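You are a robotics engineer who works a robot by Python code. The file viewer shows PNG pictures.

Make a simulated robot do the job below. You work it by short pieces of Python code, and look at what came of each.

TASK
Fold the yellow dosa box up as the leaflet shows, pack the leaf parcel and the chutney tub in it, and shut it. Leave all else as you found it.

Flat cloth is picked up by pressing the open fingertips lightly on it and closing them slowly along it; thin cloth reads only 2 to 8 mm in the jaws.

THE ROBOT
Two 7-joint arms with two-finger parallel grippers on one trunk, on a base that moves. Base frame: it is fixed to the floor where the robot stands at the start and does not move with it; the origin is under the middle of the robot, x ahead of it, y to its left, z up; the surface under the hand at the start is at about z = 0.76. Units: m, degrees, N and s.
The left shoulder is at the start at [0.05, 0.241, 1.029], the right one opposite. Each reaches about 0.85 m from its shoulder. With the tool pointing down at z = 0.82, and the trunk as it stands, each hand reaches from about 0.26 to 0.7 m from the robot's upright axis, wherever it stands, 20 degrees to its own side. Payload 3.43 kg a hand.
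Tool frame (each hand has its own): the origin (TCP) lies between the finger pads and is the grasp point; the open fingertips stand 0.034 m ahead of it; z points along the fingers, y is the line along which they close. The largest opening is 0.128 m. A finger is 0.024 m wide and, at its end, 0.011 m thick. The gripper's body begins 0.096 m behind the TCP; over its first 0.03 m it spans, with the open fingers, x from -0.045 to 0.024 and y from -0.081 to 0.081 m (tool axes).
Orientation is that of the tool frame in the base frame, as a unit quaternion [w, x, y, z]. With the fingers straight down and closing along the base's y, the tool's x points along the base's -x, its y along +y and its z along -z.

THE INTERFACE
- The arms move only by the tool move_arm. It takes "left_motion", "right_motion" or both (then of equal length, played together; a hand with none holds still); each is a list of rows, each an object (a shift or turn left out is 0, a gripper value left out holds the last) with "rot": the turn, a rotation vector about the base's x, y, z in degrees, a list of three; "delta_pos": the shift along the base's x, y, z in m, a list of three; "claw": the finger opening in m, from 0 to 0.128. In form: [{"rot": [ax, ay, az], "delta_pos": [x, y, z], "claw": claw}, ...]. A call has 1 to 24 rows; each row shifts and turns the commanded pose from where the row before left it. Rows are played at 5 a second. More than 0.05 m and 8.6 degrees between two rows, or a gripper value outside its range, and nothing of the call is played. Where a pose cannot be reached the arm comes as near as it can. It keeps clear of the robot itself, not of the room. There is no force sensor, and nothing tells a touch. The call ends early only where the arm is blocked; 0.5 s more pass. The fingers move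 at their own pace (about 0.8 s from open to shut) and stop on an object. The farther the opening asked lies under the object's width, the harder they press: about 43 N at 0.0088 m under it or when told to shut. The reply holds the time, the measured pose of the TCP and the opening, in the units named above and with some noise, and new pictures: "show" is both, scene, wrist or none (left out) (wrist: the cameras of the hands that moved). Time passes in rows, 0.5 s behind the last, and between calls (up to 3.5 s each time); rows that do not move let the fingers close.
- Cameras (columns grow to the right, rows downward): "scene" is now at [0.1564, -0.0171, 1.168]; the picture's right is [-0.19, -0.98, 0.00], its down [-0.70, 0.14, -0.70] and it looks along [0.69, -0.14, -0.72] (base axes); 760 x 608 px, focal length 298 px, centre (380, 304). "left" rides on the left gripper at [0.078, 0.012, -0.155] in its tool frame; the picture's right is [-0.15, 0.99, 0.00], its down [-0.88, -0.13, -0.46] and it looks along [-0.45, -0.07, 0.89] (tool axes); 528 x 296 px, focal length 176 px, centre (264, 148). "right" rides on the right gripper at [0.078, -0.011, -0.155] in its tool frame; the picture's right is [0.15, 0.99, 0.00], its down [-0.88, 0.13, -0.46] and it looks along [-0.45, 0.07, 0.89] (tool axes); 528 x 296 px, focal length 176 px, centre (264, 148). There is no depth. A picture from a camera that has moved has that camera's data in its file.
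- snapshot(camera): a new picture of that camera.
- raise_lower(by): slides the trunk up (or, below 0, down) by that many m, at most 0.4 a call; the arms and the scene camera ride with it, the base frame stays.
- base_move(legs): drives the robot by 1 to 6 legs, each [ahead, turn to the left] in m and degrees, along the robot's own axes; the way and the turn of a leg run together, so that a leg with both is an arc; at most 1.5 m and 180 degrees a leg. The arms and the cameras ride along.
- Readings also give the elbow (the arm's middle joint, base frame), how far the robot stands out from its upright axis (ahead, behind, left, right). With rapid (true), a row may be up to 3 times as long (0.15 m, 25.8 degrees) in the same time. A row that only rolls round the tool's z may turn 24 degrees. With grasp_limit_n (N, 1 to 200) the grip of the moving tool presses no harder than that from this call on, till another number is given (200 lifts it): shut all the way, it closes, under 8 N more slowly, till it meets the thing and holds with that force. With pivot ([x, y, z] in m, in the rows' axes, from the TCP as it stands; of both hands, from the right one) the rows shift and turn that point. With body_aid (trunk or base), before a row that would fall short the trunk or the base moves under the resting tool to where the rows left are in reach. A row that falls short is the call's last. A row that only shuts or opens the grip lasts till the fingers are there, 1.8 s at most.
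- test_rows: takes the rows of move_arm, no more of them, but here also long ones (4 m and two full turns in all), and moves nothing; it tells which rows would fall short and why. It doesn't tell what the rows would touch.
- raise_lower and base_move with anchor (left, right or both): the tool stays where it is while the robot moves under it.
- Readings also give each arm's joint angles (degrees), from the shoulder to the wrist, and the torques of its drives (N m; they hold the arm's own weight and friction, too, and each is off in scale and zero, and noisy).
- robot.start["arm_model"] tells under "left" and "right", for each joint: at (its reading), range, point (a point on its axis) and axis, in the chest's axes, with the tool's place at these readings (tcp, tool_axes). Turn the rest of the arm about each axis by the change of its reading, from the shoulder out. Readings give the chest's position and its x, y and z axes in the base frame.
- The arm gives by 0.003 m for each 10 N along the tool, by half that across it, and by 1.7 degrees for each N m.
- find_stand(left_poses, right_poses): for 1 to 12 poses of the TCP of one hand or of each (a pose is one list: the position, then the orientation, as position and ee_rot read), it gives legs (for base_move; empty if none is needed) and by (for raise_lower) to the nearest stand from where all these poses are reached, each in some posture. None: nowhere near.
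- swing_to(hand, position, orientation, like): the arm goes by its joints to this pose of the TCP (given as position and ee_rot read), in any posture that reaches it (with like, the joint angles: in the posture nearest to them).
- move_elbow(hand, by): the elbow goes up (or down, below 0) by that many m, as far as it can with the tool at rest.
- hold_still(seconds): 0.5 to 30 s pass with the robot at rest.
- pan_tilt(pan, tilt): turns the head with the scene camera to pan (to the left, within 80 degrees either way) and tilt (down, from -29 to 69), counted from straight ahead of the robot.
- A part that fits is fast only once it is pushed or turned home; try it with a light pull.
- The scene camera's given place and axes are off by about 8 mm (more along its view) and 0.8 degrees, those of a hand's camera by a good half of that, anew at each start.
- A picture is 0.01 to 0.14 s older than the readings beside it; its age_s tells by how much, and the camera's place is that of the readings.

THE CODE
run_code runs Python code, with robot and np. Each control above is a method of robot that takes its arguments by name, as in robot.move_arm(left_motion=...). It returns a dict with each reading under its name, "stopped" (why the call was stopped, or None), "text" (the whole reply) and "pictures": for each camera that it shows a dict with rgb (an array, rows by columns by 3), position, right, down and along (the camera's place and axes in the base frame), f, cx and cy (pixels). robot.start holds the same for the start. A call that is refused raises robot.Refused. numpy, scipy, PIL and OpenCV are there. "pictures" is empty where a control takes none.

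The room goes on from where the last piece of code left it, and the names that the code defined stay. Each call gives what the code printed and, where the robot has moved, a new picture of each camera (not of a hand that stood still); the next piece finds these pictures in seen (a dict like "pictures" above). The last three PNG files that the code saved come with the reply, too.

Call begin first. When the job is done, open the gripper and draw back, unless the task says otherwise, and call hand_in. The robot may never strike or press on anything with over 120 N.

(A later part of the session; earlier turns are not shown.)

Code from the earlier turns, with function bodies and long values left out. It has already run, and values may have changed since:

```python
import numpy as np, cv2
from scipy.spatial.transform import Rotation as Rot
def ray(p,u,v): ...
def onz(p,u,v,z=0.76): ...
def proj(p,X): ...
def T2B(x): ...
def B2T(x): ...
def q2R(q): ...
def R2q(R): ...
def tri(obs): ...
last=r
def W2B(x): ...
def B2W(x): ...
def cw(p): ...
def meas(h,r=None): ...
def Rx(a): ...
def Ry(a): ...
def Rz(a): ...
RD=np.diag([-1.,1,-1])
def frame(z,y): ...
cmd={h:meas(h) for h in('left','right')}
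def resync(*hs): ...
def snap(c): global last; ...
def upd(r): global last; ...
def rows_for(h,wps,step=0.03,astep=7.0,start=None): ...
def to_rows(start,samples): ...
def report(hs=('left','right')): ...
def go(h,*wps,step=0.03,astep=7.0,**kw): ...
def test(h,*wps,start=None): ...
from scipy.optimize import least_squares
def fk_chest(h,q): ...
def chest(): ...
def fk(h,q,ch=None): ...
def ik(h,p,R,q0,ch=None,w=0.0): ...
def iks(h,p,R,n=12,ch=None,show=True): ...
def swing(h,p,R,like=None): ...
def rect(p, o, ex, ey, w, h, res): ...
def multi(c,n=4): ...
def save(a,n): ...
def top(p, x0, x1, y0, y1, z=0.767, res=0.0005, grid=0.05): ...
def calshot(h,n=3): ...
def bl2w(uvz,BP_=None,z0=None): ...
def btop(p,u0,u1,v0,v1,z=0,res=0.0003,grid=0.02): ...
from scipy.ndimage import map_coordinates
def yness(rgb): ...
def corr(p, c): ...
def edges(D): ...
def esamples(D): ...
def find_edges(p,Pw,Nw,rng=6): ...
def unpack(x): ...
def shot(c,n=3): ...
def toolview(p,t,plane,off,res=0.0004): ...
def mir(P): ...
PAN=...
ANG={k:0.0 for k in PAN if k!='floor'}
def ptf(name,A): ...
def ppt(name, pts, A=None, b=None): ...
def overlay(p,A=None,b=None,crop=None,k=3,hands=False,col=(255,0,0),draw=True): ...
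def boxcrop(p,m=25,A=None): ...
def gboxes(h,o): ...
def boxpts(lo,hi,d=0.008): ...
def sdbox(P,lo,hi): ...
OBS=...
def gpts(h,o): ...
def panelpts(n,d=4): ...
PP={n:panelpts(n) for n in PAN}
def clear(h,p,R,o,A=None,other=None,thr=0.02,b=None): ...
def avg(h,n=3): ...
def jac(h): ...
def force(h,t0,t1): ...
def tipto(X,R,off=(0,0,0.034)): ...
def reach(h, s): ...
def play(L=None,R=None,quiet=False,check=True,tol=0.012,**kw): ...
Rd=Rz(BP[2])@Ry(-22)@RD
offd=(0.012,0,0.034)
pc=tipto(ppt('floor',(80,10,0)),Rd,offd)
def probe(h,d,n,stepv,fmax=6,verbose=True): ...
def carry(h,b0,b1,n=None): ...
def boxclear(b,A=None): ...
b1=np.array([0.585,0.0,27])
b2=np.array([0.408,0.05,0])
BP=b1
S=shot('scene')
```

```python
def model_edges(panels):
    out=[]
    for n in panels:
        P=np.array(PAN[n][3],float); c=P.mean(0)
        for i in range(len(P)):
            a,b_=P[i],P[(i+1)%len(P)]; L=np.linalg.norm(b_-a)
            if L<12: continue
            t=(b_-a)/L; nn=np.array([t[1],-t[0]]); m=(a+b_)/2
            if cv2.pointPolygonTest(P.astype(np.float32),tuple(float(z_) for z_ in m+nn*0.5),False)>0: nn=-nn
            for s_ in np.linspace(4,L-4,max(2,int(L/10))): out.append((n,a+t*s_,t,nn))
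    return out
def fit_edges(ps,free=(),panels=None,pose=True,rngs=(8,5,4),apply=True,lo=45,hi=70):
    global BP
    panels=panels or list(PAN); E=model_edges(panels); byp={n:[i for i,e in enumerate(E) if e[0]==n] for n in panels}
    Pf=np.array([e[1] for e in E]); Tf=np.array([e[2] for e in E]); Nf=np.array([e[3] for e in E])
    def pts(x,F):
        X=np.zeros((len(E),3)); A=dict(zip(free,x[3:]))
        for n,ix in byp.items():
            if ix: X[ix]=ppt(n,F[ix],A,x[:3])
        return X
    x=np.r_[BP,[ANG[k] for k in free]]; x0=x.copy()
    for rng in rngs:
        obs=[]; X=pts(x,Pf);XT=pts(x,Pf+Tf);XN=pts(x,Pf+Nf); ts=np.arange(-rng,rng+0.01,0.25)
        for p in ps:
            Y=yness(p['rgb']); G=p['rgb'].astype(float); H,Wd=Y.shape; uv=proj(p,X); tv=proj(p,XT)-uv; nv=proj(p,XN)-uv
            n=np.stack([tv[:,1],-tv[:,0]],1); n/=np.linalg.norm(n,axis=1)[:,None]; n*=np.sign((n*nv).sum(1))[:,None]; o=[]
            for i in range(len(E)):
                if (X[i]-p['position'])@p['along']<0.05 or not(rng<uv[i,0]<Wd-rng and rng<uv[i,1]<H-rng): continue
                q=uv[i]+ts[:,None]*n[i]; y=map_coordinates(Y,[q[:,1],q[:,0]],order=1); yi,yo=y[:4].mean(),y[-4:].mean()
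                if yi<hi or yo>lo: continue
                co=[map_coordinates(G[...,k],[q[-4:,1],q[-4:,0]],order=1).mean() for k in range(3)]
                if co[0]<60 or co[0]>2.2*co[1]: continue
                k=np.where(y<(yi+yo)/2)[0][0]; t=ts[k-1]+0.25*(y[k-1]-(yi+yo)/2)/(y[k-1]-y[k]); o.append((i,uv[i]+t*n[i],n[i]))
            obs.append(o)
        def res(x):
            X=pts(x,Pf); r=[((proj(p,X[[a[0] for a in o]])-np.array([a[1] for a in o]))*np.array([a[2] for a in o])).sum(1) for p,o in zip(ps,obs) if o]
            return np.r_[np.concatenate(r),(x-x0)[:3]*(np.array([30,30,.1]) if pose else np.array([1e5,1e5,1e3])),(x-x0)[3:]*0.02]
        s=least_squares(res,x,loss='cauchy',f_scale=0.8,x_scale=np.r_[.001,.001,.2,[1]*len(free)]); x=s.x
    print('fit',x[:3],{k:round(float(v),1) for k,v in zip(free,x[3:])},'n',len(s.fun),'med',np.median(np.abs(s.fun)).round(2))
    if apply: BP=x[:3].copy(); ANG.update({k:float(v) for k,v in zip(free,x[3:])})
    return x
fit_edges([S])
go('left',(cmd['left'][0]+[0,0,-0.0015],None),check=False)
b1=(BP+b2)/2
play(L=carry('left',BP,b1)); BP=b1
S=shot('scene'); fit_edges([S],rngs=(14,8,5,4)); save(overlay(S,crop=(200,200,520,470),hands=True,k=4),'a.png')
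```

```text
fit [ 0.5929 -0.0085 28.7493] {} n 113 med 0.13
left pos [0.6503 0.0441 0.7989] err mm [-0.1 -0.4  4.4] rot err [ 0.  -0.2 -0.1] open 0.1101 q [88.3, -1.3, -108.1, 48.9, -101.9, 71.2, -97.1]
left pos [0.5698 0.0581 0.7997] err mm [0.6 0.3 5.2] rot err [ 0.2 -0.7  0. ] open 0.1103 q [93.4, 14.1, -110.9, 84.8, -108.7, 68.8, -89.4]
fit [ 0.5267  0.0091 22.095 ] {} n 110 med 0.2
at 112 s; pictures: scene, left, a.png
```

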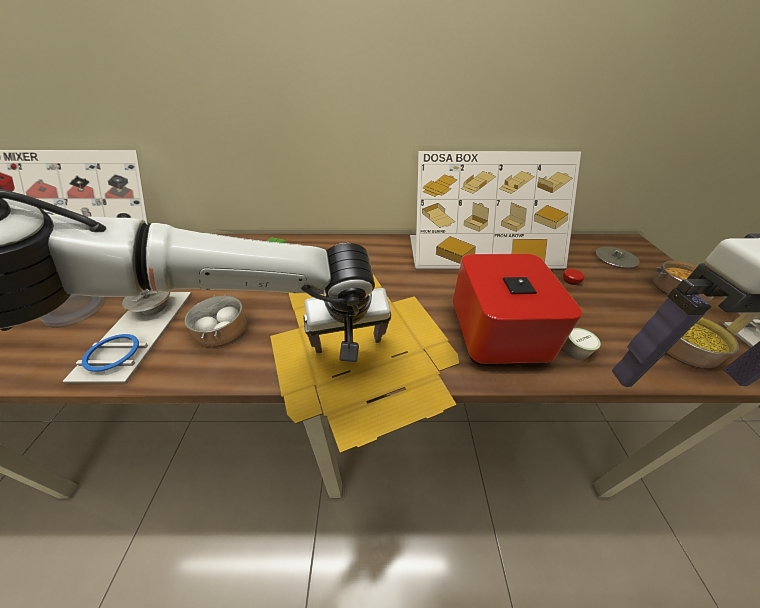

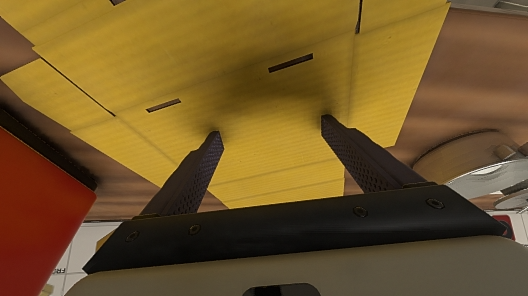

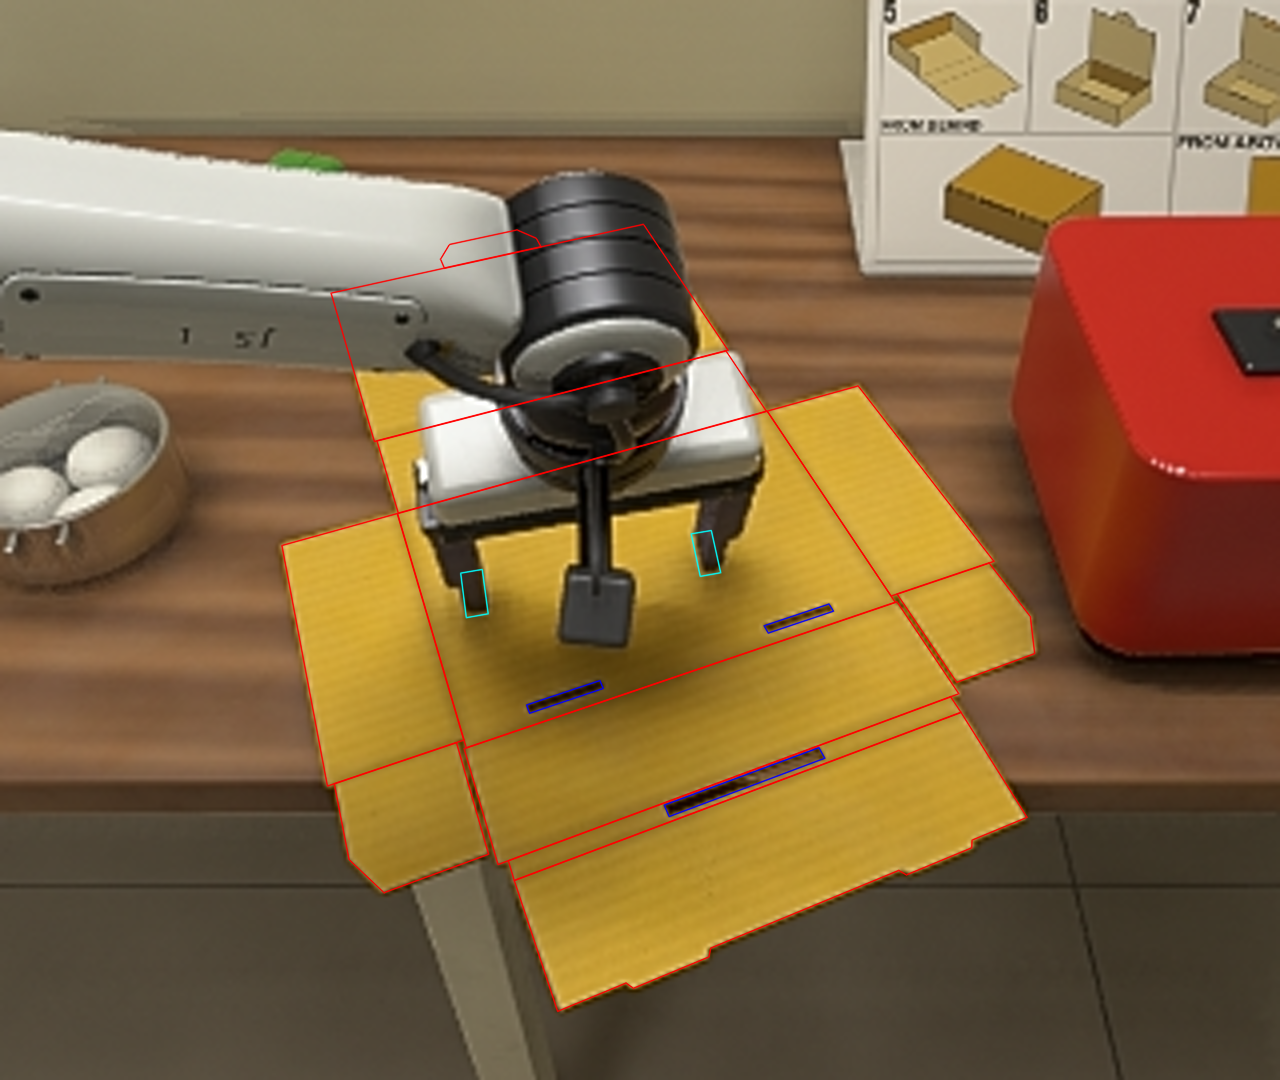

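```python
def trim(h,n=4):
    Ps=[];Rs=[]
    for i in range(n):
        upd(robot.hold_still(seconds=0.5)); p,R=meas(h); Ps.append(p); Rs.append(R)
    pn=np.mean(Ps,0); Rn=Rot.from_matrix(np.array(Rs)).mean().as_matrix(); print('trim',h,np.round((pn-cmd[h][0])*1000,1),Rot.from_matrix(Rn@cmd[h][1].T).as_rotvec(degrees=True).round(2)); cmd[h]=(pn,Rn)
go('left',(cmd['left'][0]+[0,0,0.02],None),quiet=True); trim('left')
Rd=Rz(BP[2]+5)@Ry(-18)@RD
pc=tipto(ppt('floor',(135,0,0)),Rd,offd)
go('left',(pc+[0,0,0.015],Rd,0.12),(pc+[0,0,0.004],Rd),step=0.02,quiet=True)
t0,_=avg('left',2); go('left',(pc+[0,0,-0.0012],Rd),quiet=True); t1,_=avg('left',2); print(force('left',t0,t1))
play(L=carry('left',BP,b2,n=12)); 
t1,_=avg('left',2)
bold=BP.copy(); BP=bold+(b2-bold)*0.8
S=shot('scene'); fit_edges([S],rngs=(16,10,6,4)); save(overlay(S,crop=(200,230,520,500),hands=True,k=4),'a.png')
```

```text
trim left [ 1.5 -0.8  0.9] [ 0.14  0.07 -0.14]
[-0.5119 -0.0601 -3.225 ]
left pos [0.5443 0.0517 0.7998] err mm [0.4 1.7 2. ] rot err [ 0.1 -0.1  0.2] open 0.1204 q [93.4, 16.5, -109.9, 88.8, -105.0, 67.9, -96.9]
fit [ 0.4584  0.0138 16.8482] {} n 135 med 0.25
at 123 s; pictures: scene, left, a.png
```

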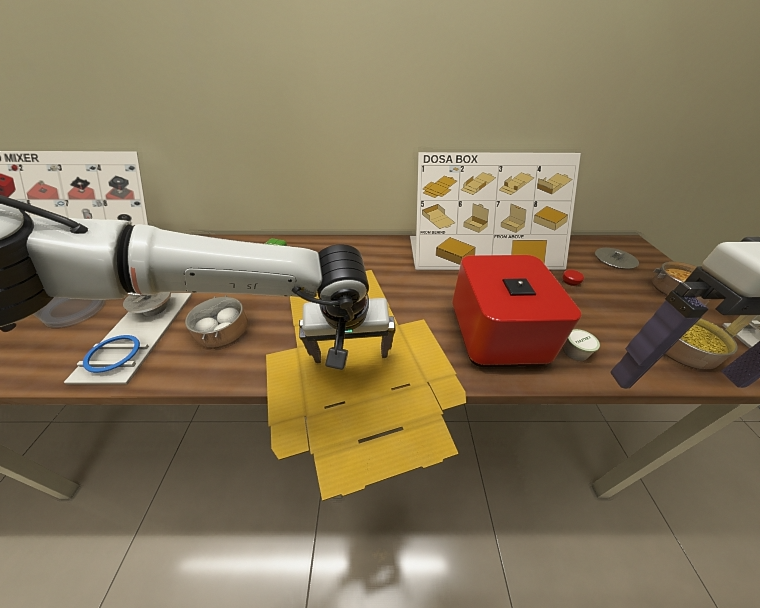

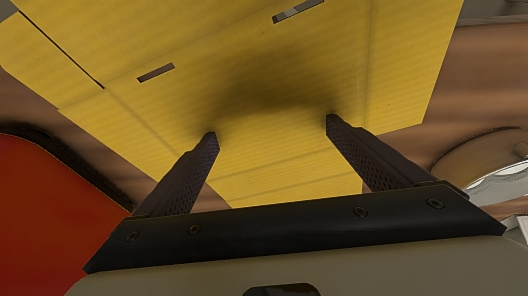

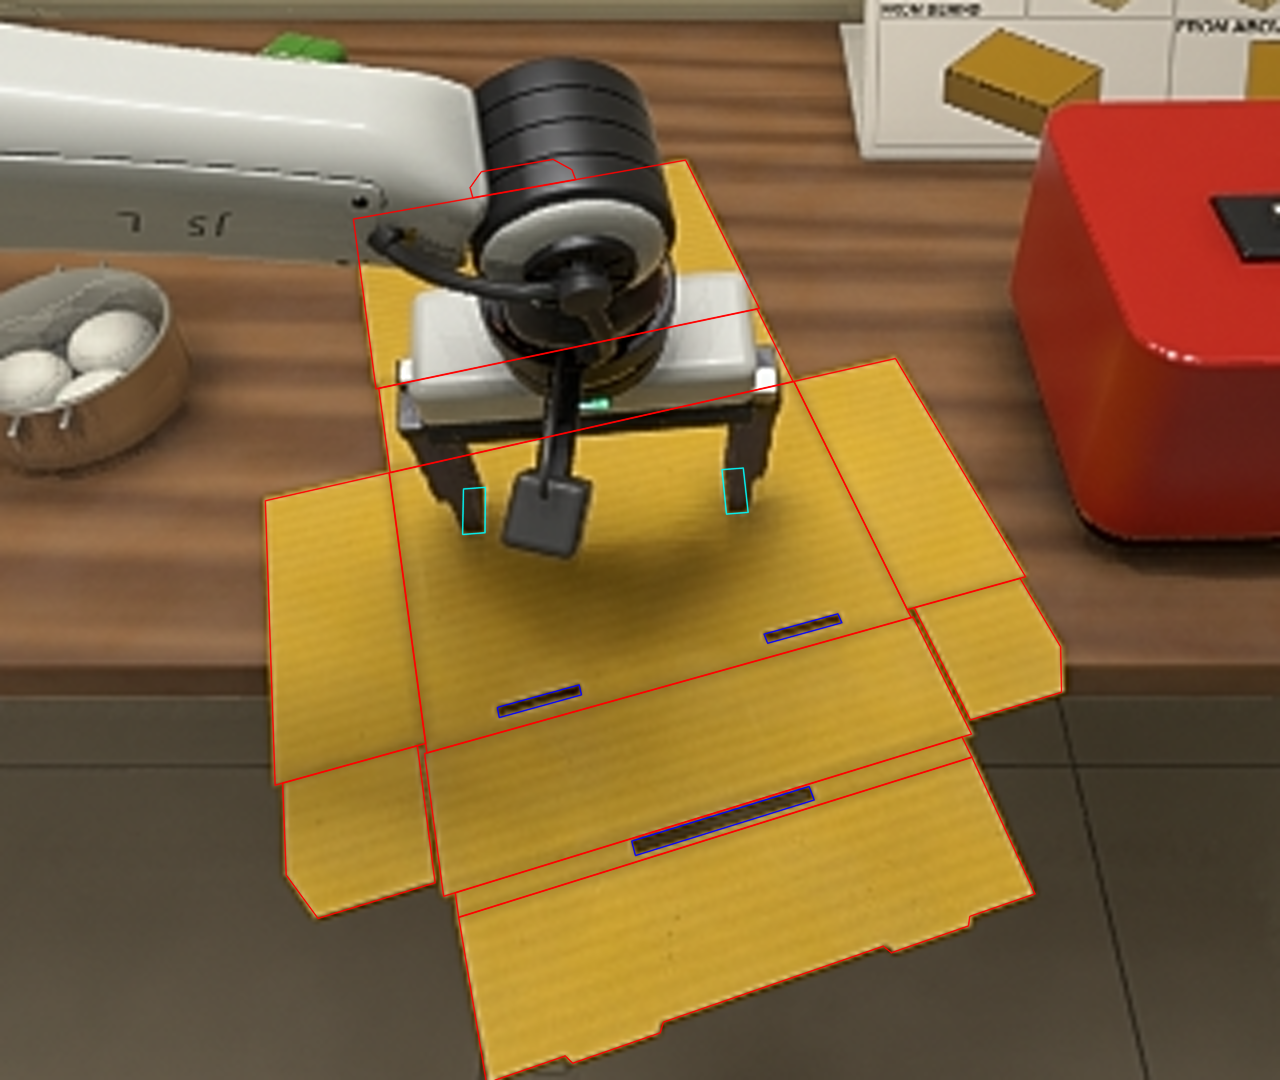

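```python
go('left',(cmd['left'][0]+[0,0,0.06],None),([0.42,0.3,0.93],RD,0.0))
S=shot('scene'); fit_edges([S],free=('front',),rngs=(5,4))
def Rb(): return Rz(BP[2])
def side_path(s,th,uc=22,tilt=30,r=48):
    # s=+1 left wall, -1 right wall. pose of the closed gripper that touches the wall's outer face at fold angle th
    R=Rb()@Rx(-s*(90-tilt))@RD; n='sL' if s>0 else 'sR'; A={n:th}
    up=np.array([0,-s*0.010,0.033]); lo=np.array([0,s*0.010,0.033])
    if th<=tilt: X=ppt(n,(uc,s*174,-2),A)+R[:,2]*(62-r)/1000; off=up
    elif th<=tilt+90: X=ppt(n,(uc,s*(112+r),-2),A); off=up
    else: X=ppt(n,(uc,s*(112+r-20),-2),A); off=lo
    return X-R@off,R
Rh=Rb()@RD; ph=tipto(ppt('floor',(85,-5,0)),Rh)
for th in(-20,0,30,60,90,120,140):
    p_,R_=side_path(1,th); print(th,p_,clear('left',p_,R_,0.0,{'sL':max(th,0)},other=(ph,Rh,0.07)))
p_,R_=side_path(1,-20)
test('left',(p_+Rb()@[0,0.05,0.03],R_),(p_,R_),*[side_path(1,t) for t in(0,45,90,140)])
test('right',([0.5,-0.1,1.0],Rh),(ph+[0,0,0.1],Rh),(ph,Rh))
```

```text
left pos [0.4178 0.2999 0.931 ] err mm [-2.2 -0.1  1. ] rot err [-0.2  0.1 -0.2] open 0.0 q [113.3, 64.2, -106.0, 112.9, -78.7, 90.8, -132.6]
fit [ 0.4588  0.014  16.8397] {'front': -0.6} n 172 med 0.19
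-20 [0.4245 0.2032 0.7408] [(16.9, 'f-tip', 'table')]
0 [0.4232 0.2074 0.7618] [(0.7, 'f-tip', 'sL'), (8.3, 'f-tip', 'eL'), (18.2, 'f-tip', 'table')]
30 [0.4253 0.2004 0.7931] [(1.0, 'f-tip', 'sL'), (8.1, 'f-tip', 'eL')]
60 [0.4302 0.1843 0.8114] [(0.7, 'f-tip', 'sL'), (8.0, 'f-tip', 'eL')]
90 [0.4371 0.1616 0.8188] [(0.7, 'f-tip', 'sL'), (8.1, 'f-tip', 'eL')]
120 [0.4441 0.1384 0.8134] [(1.0, 'f-tip', 'sL'), (8.1, 'f-tip', 'eL')]
140 [0.4464 0.1308 0.8077] [(0.9, 'f+tip', 'sL'), (8.0, 'f+tip', 'eL')]
every row is in reach
every row is in reach
at 126 s; pictures: scene, left
```

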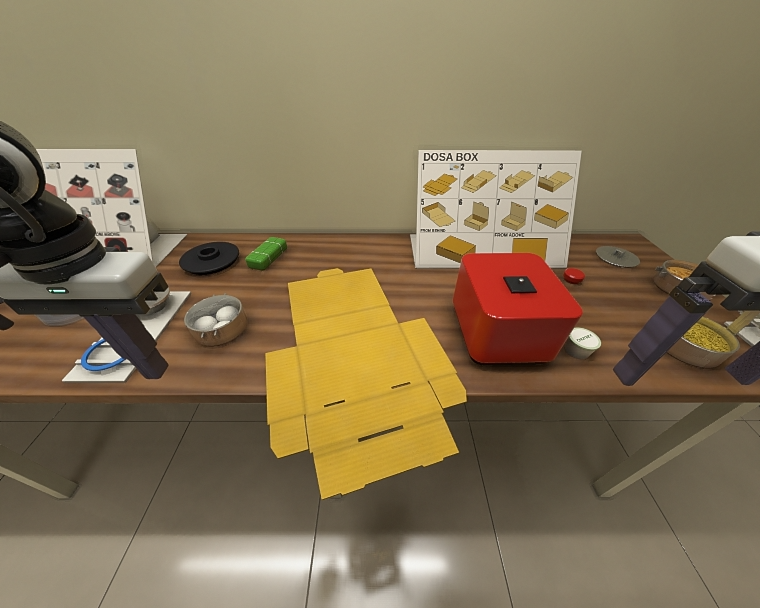

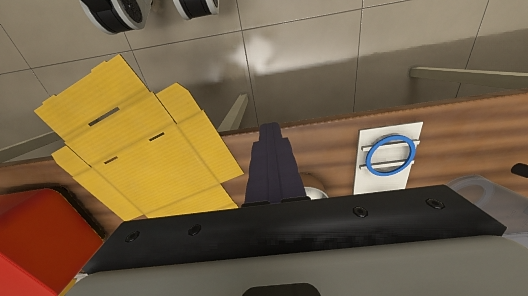

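```python
def press(h,p,R,o,depth=0.003):
    go(h,(p+[0,0,0.05],R,o),(p+[0,0,0.006],R),step=0.025,quiet=True); trim(h,3)
    go(h,(p+[0,0,0.004],R),quiet=True,check=False); t0,_=avg(h,2)
    go(h,(p+[0,0,-depth],R),step=0.004,quiet=True,check=False); t1,p1=avg(h,2); print('press force',force(h,t0,t1).round(1),'z err',round((p1-p)[2]*1000,1)); return t0
go('right',([0.45,-0.1,1.0],Rh,0.07),step=0.04,quiet=True)
tR0=press('right',ph,Rh,0.07)
p_,R_=side_path(1,-20)
go('left',(p_+Rb()@[0,0.06,0.06],R_),(p_+Rb()@[0,0.04,0.0],R_),quiet=True); trim('left',3)
go('left',(p_,R_))
def look(cams=('scene',),crop=None,k=4,A=None,draw=True,name='a.png'):
    global V
    V={c:shot(c,2) for c in cams}; ims=[]
    for c in cams:
        if c=='scene':
            cr=crop or boxcrop(V[c],25); kk=min(5,900/(cr[3]-cr[1])); ims.append(overlay(V[c],A,crop=cr,k=kk,hands=draw,draw=draw))
        else: ims.append(overlay(V[c],A,crop=(90,0,440,210),k=2.6,draw=draw))
    if 'scene' in cams and len(ims)>1:
        rest=np.vstack(ims[1:]); H=max(ims[0].shape[0],rest.shape[0]); pad=lambda a:np.vstack([a,np.zeros((H-a.shape[0],a.shape[1],3),np.uint8)])
        out=np.hstack([pad(ims[0]),pad(rest)])
    else: out=np.hstack(ims)
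    save(out,name)
look(('scene','left','right'))
```

```text
trim right [ 2.1  1.  -1.8] [-0.03  0.12 -0.09]
press force [ 1.2  0.3 -3.8] z err -0.4
trim left [-1.5  1.9 -2.1] [-0.13 -0.21  0.07]
left pos [0.4263 0.2023 0.7418] err mm [ 1.8 -0.9  1. ] rot err [-0.1 -0.1  0. ] open 0.0 q [-0.2, 49.9, -15.1, 99.8, -74.5, 57.8, -166.3]
at 142 s; pictures: scene, right, left, a.png
```

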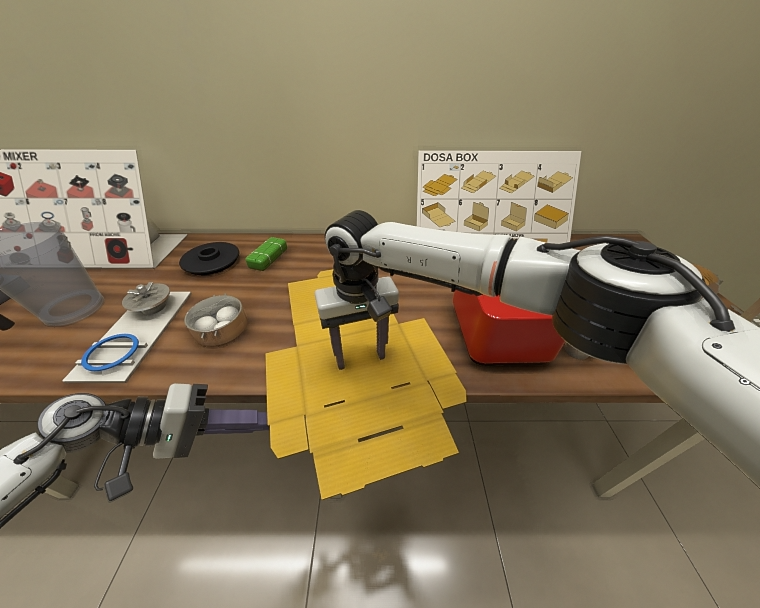

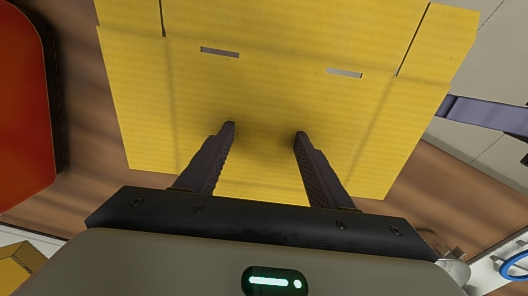

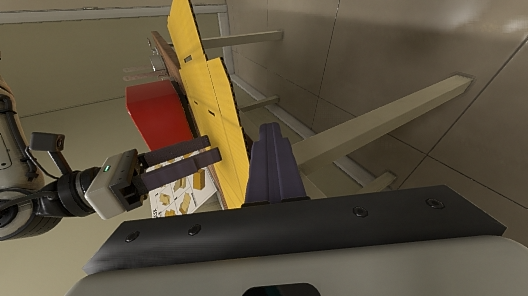

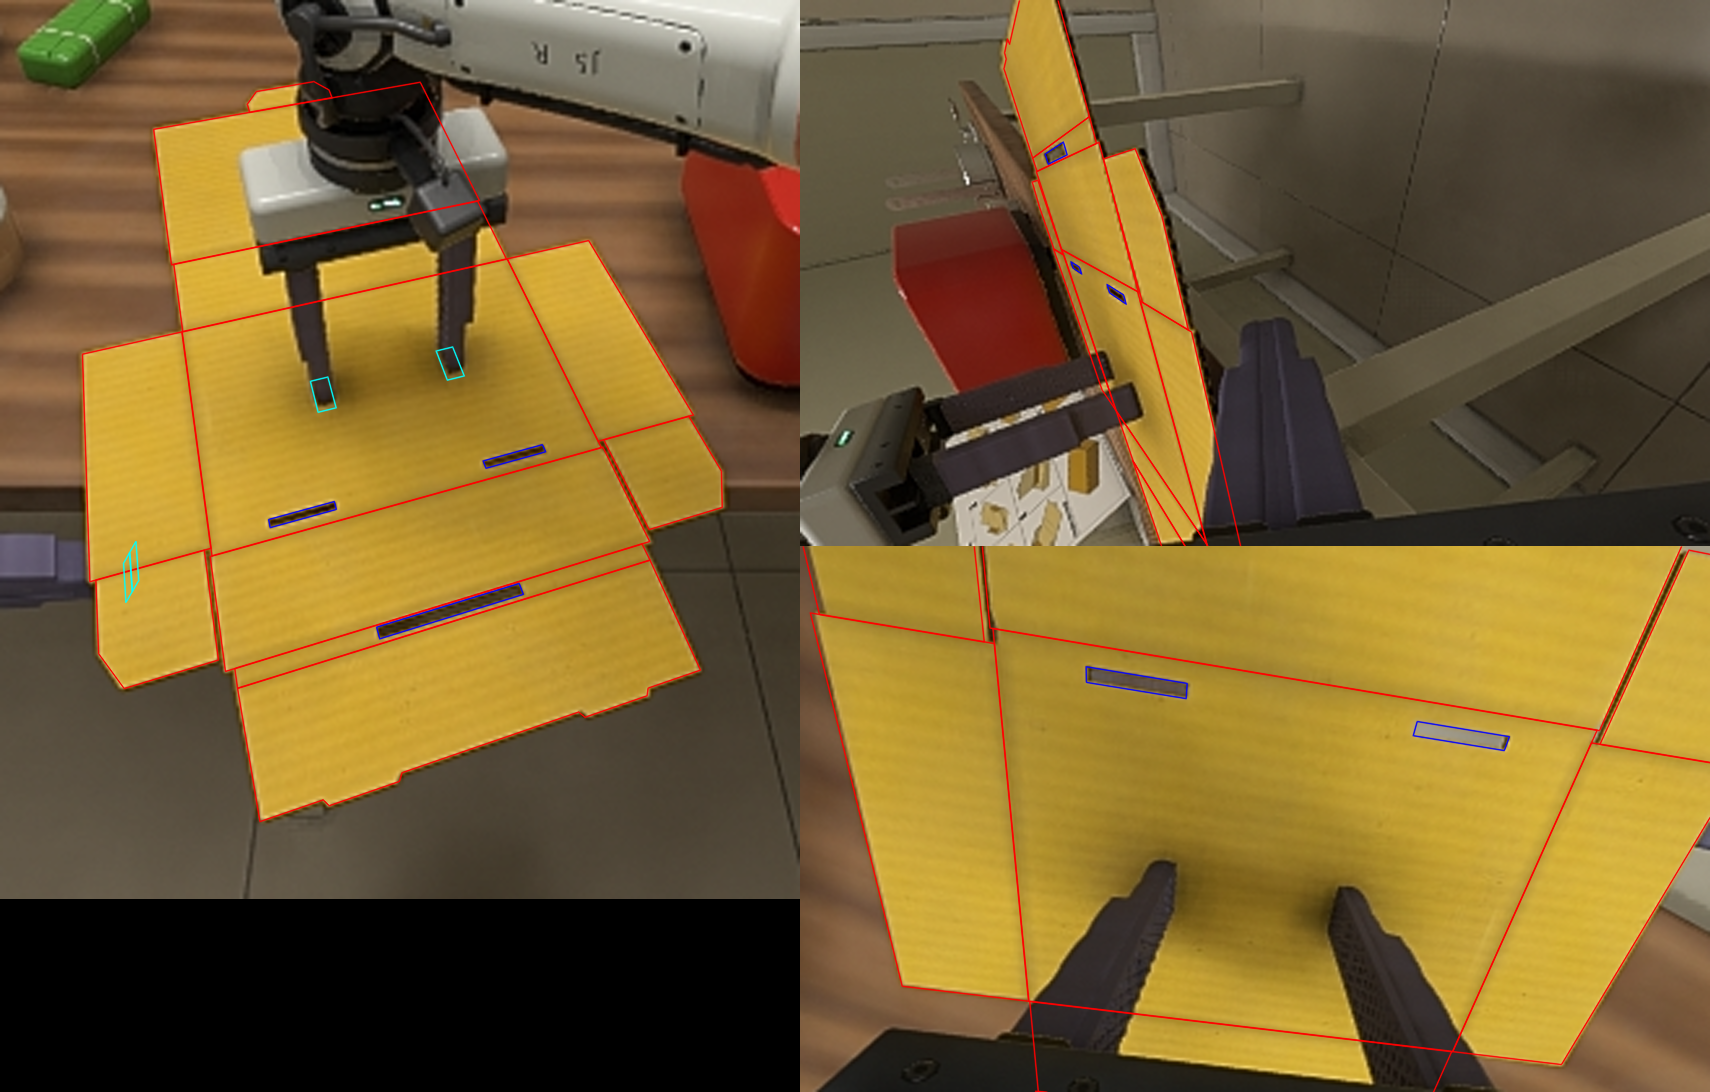

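```python
go('right',(cmd['right'][0]+[0,0,-0.0025],None),check=False,quiet=True); t1,_=avg('right',2); print(force('right',tR0,t1))
tL0,_=avg('left',2)
go('left',*[side_path(1,t) for t in range(-15,51,5)])
t1,_=avg('left',2); print('left force',force('left',tL0,t1))
ANG['front']=0; look(('scene','left','right'),A={'sL':50})
```

```text
[  0.0201   2.9262 -11.5857]
left pos [0.4269 0.1901 0.8071] err mm [-1.4 -0.6  0.8] rot err [ 0.5  0.4 -0. ] open 0.0 q [3.0, 55.0, -13.9, 109.1, -75.2, 57.7, -153.7]
left force [ 4.0022 -2.6109  3.7383]
at 149 s; pictures: scene, left, a.png
```

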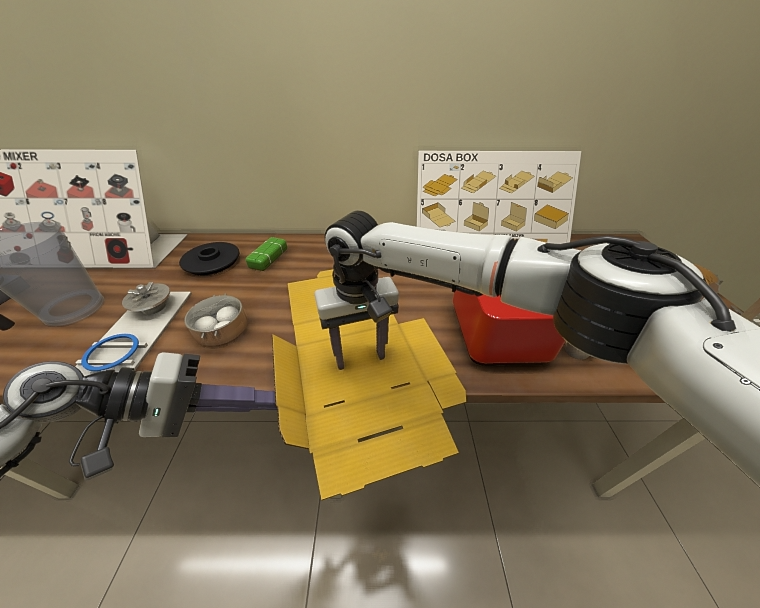

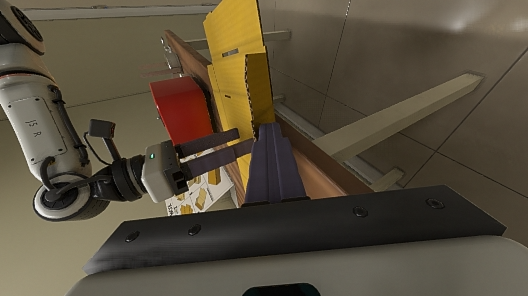

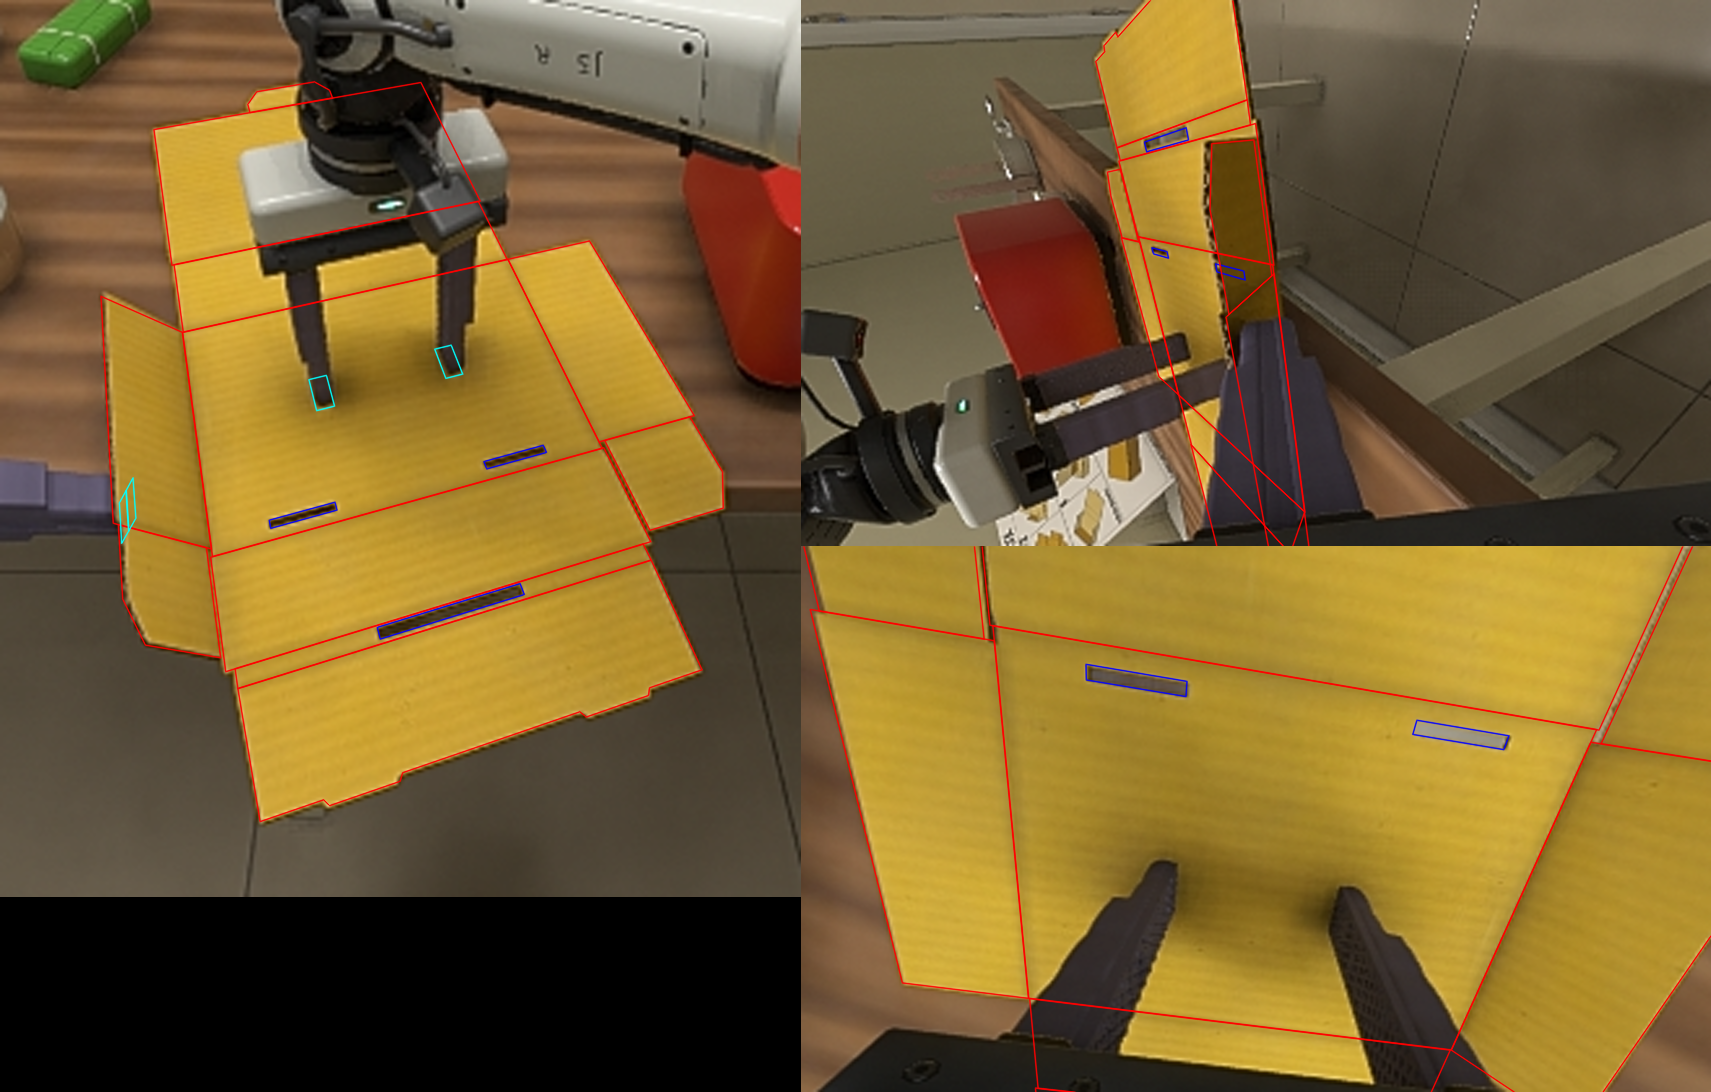

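```python
go('left',*[side_path(1,t) for t in range(55,101,5)])
look(('scene','right'),A={'sL':100},name='b.png')
go('left',*[side_path(1,t) for t in range(90,29,-10)])
ANG['sL']=65
look(('scene','left','right'))
```

```text
left pos [0.4409 0.1544 0.8222] err mm [1.4 0.8 3.7] rot err [ 0.2  0.  -0.1] open 0.0 q [10.1, 51.7, -19.4, 110.7, -81.0, 57.1, -146.0]
left pos [0.4272 0.2016 0.7967] err mm [1.9 1.1 3.6] rot err [-0.   0.1  0.1] open 0.0 q [1.2, 54.9, -12.8, 106.9, -73.3, 58.2, -157.7]
at 153 s; pictures: scene, left, b.png, a.png
```

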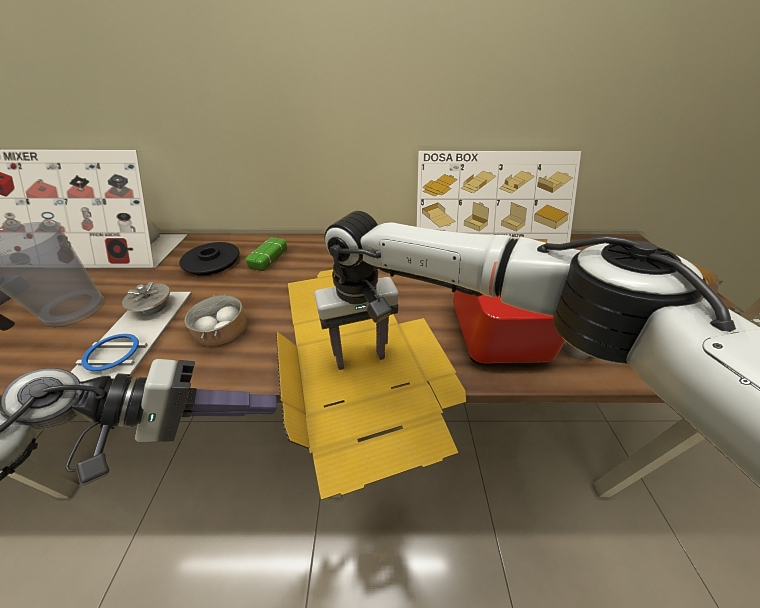

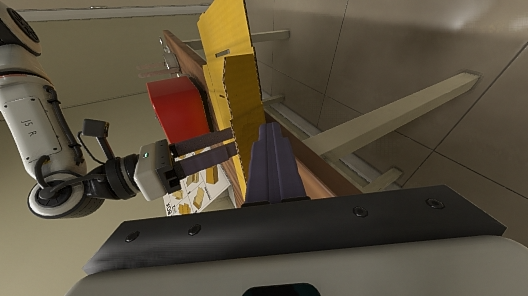

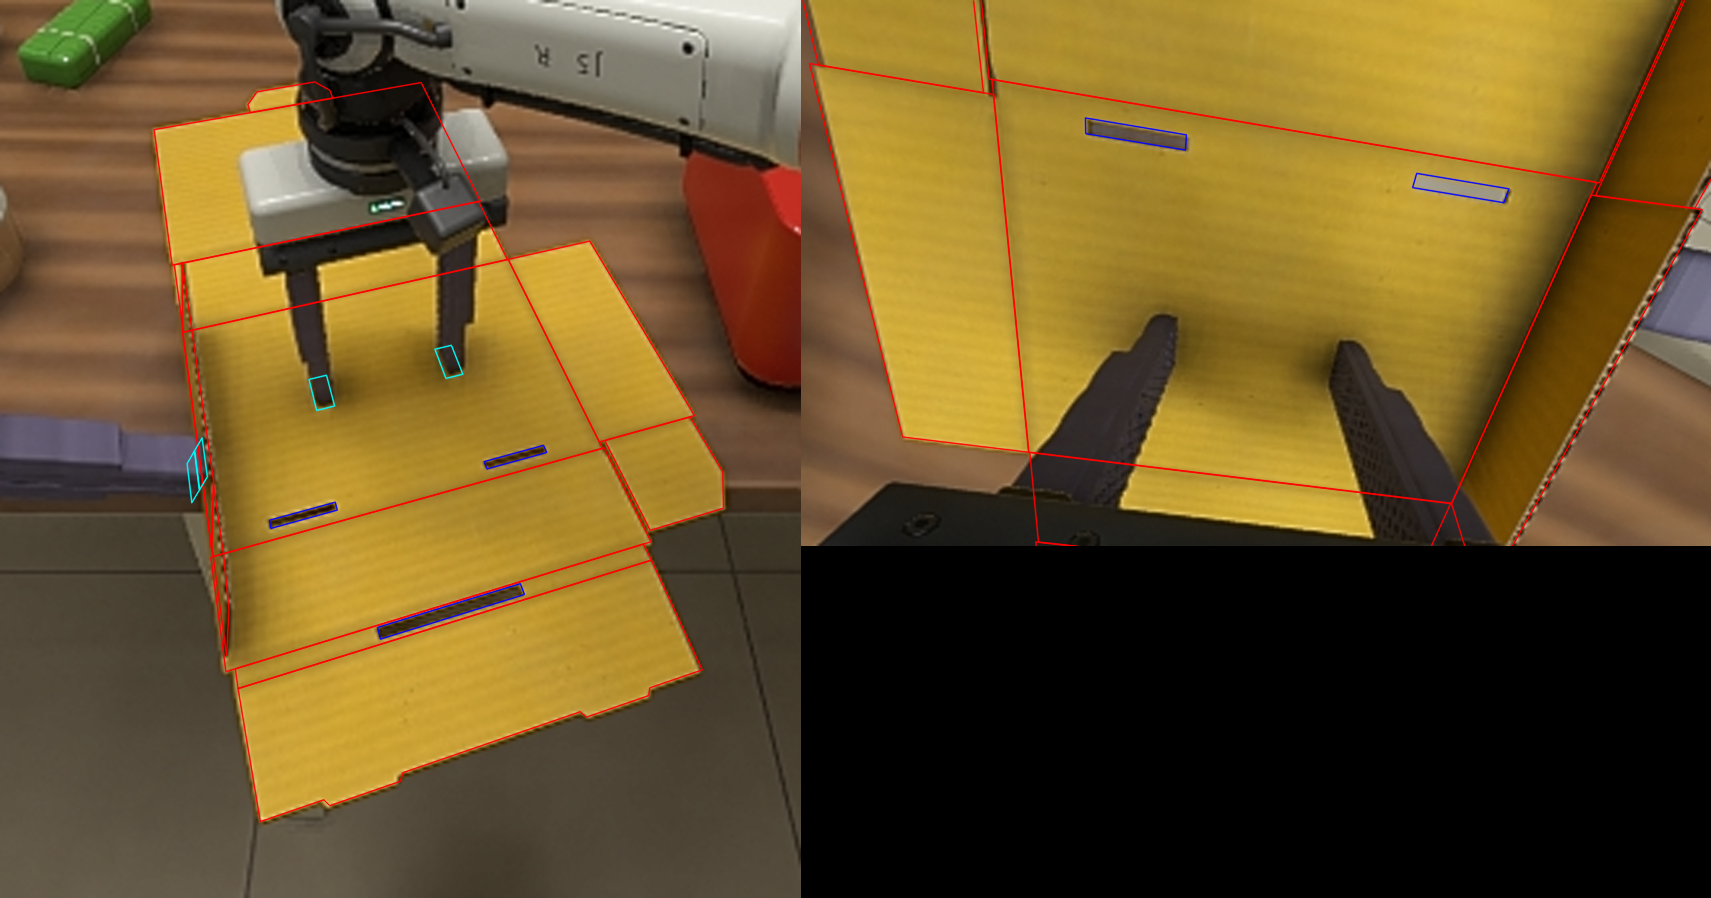

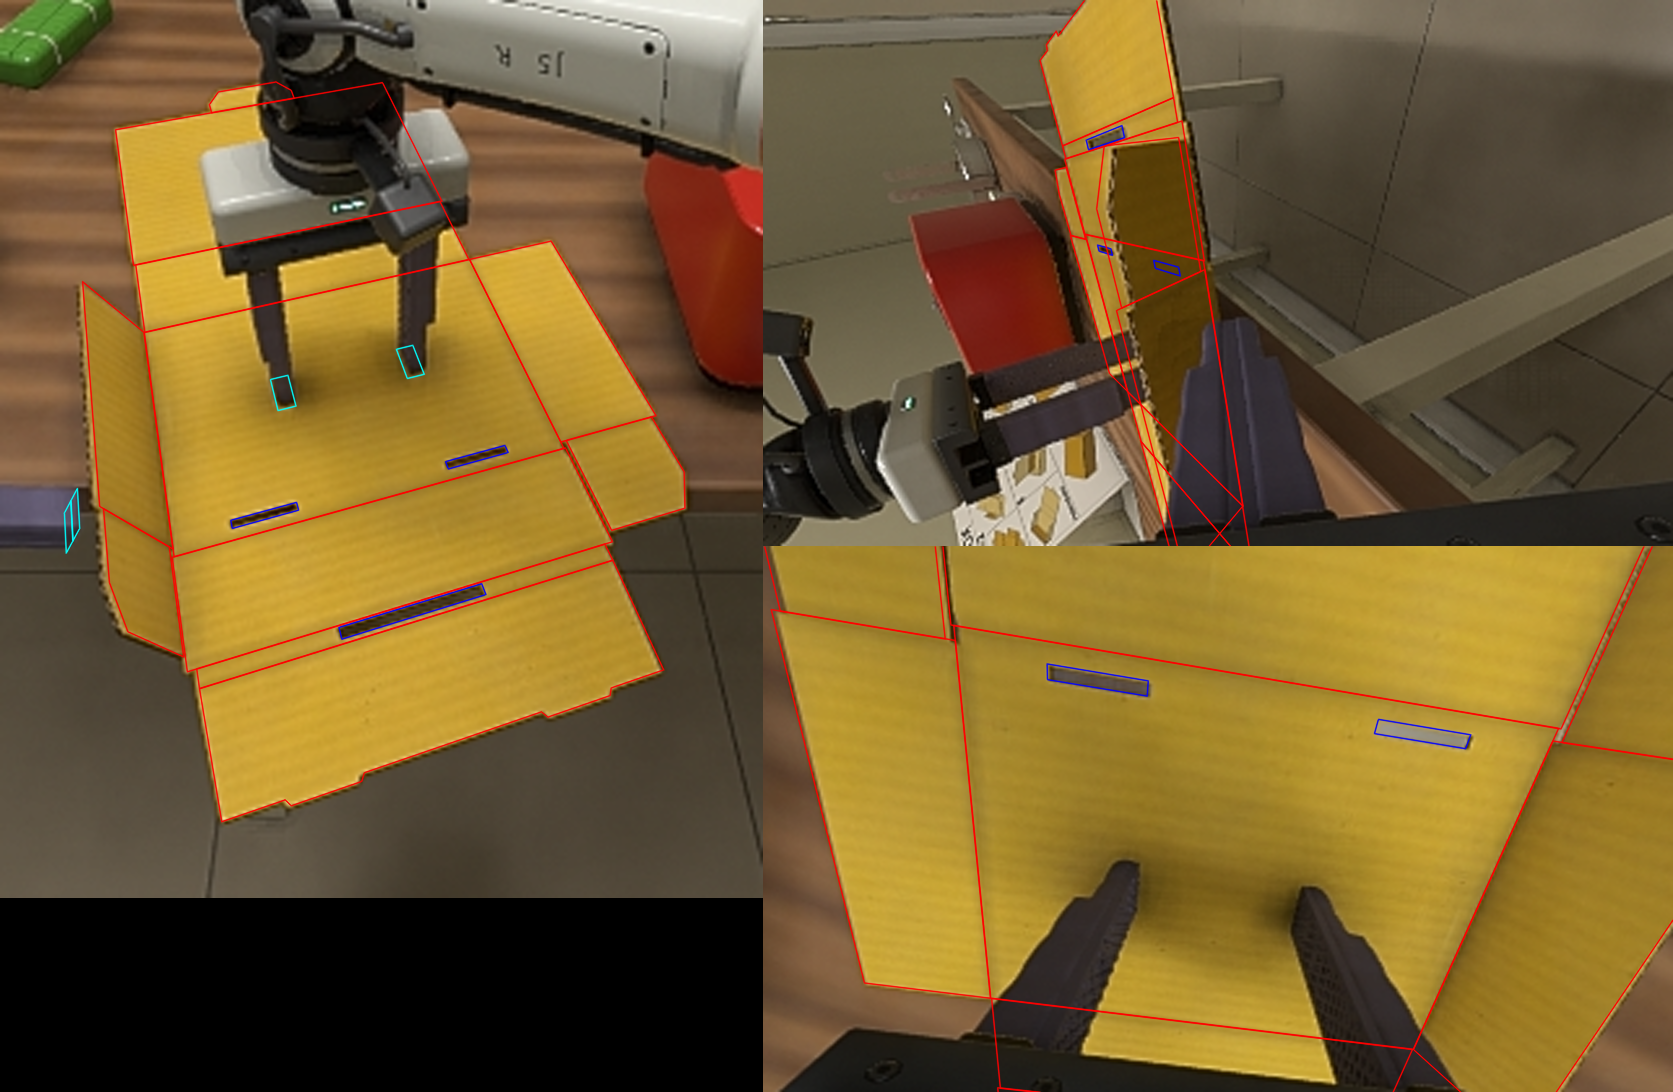

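```python
ANG['sL']=61
fit_edges([V['scene']],free=('sL',),rngs=(4,3),hi=55)
trim('left',3)
go('left',*[side_path(1,t) for t in list(range(40,101,10))+list(range(105,131,5))])
look(('scene','right'),A={'sL':130},name='b.png')
go('left',*[side_path(1,t) for t in range(120,49,-10)])
ANG['sL']=87
look(('scene','left','right'))
```

```text
fit [ 0.4581  0.0144 16.8056] {'sL': 63.3} n 140 med 0.17
trim left [2.1 0.5 1.8] [0.18 0.05 0.04]
left pos [0.4439 0.136  0.8112] err mm [-0.9  1.2  0.3] rot err [ 0.3  0.1 -0.2] open 0.0 q [11.8, 49.3, -22.6, 110.3, -84.4, 55.9, -144.5]
left pos [0.4265 0.1897 0.8065] err mm [-1.2 -1.4  0.2] rot err [0. 0. 0.] open 0.0 q [2.3, 55.3, -13.9, 109.0, -74.4, 57.1, -154.8]
at 159 s; pictures: scene, left, b.png, a.png
```

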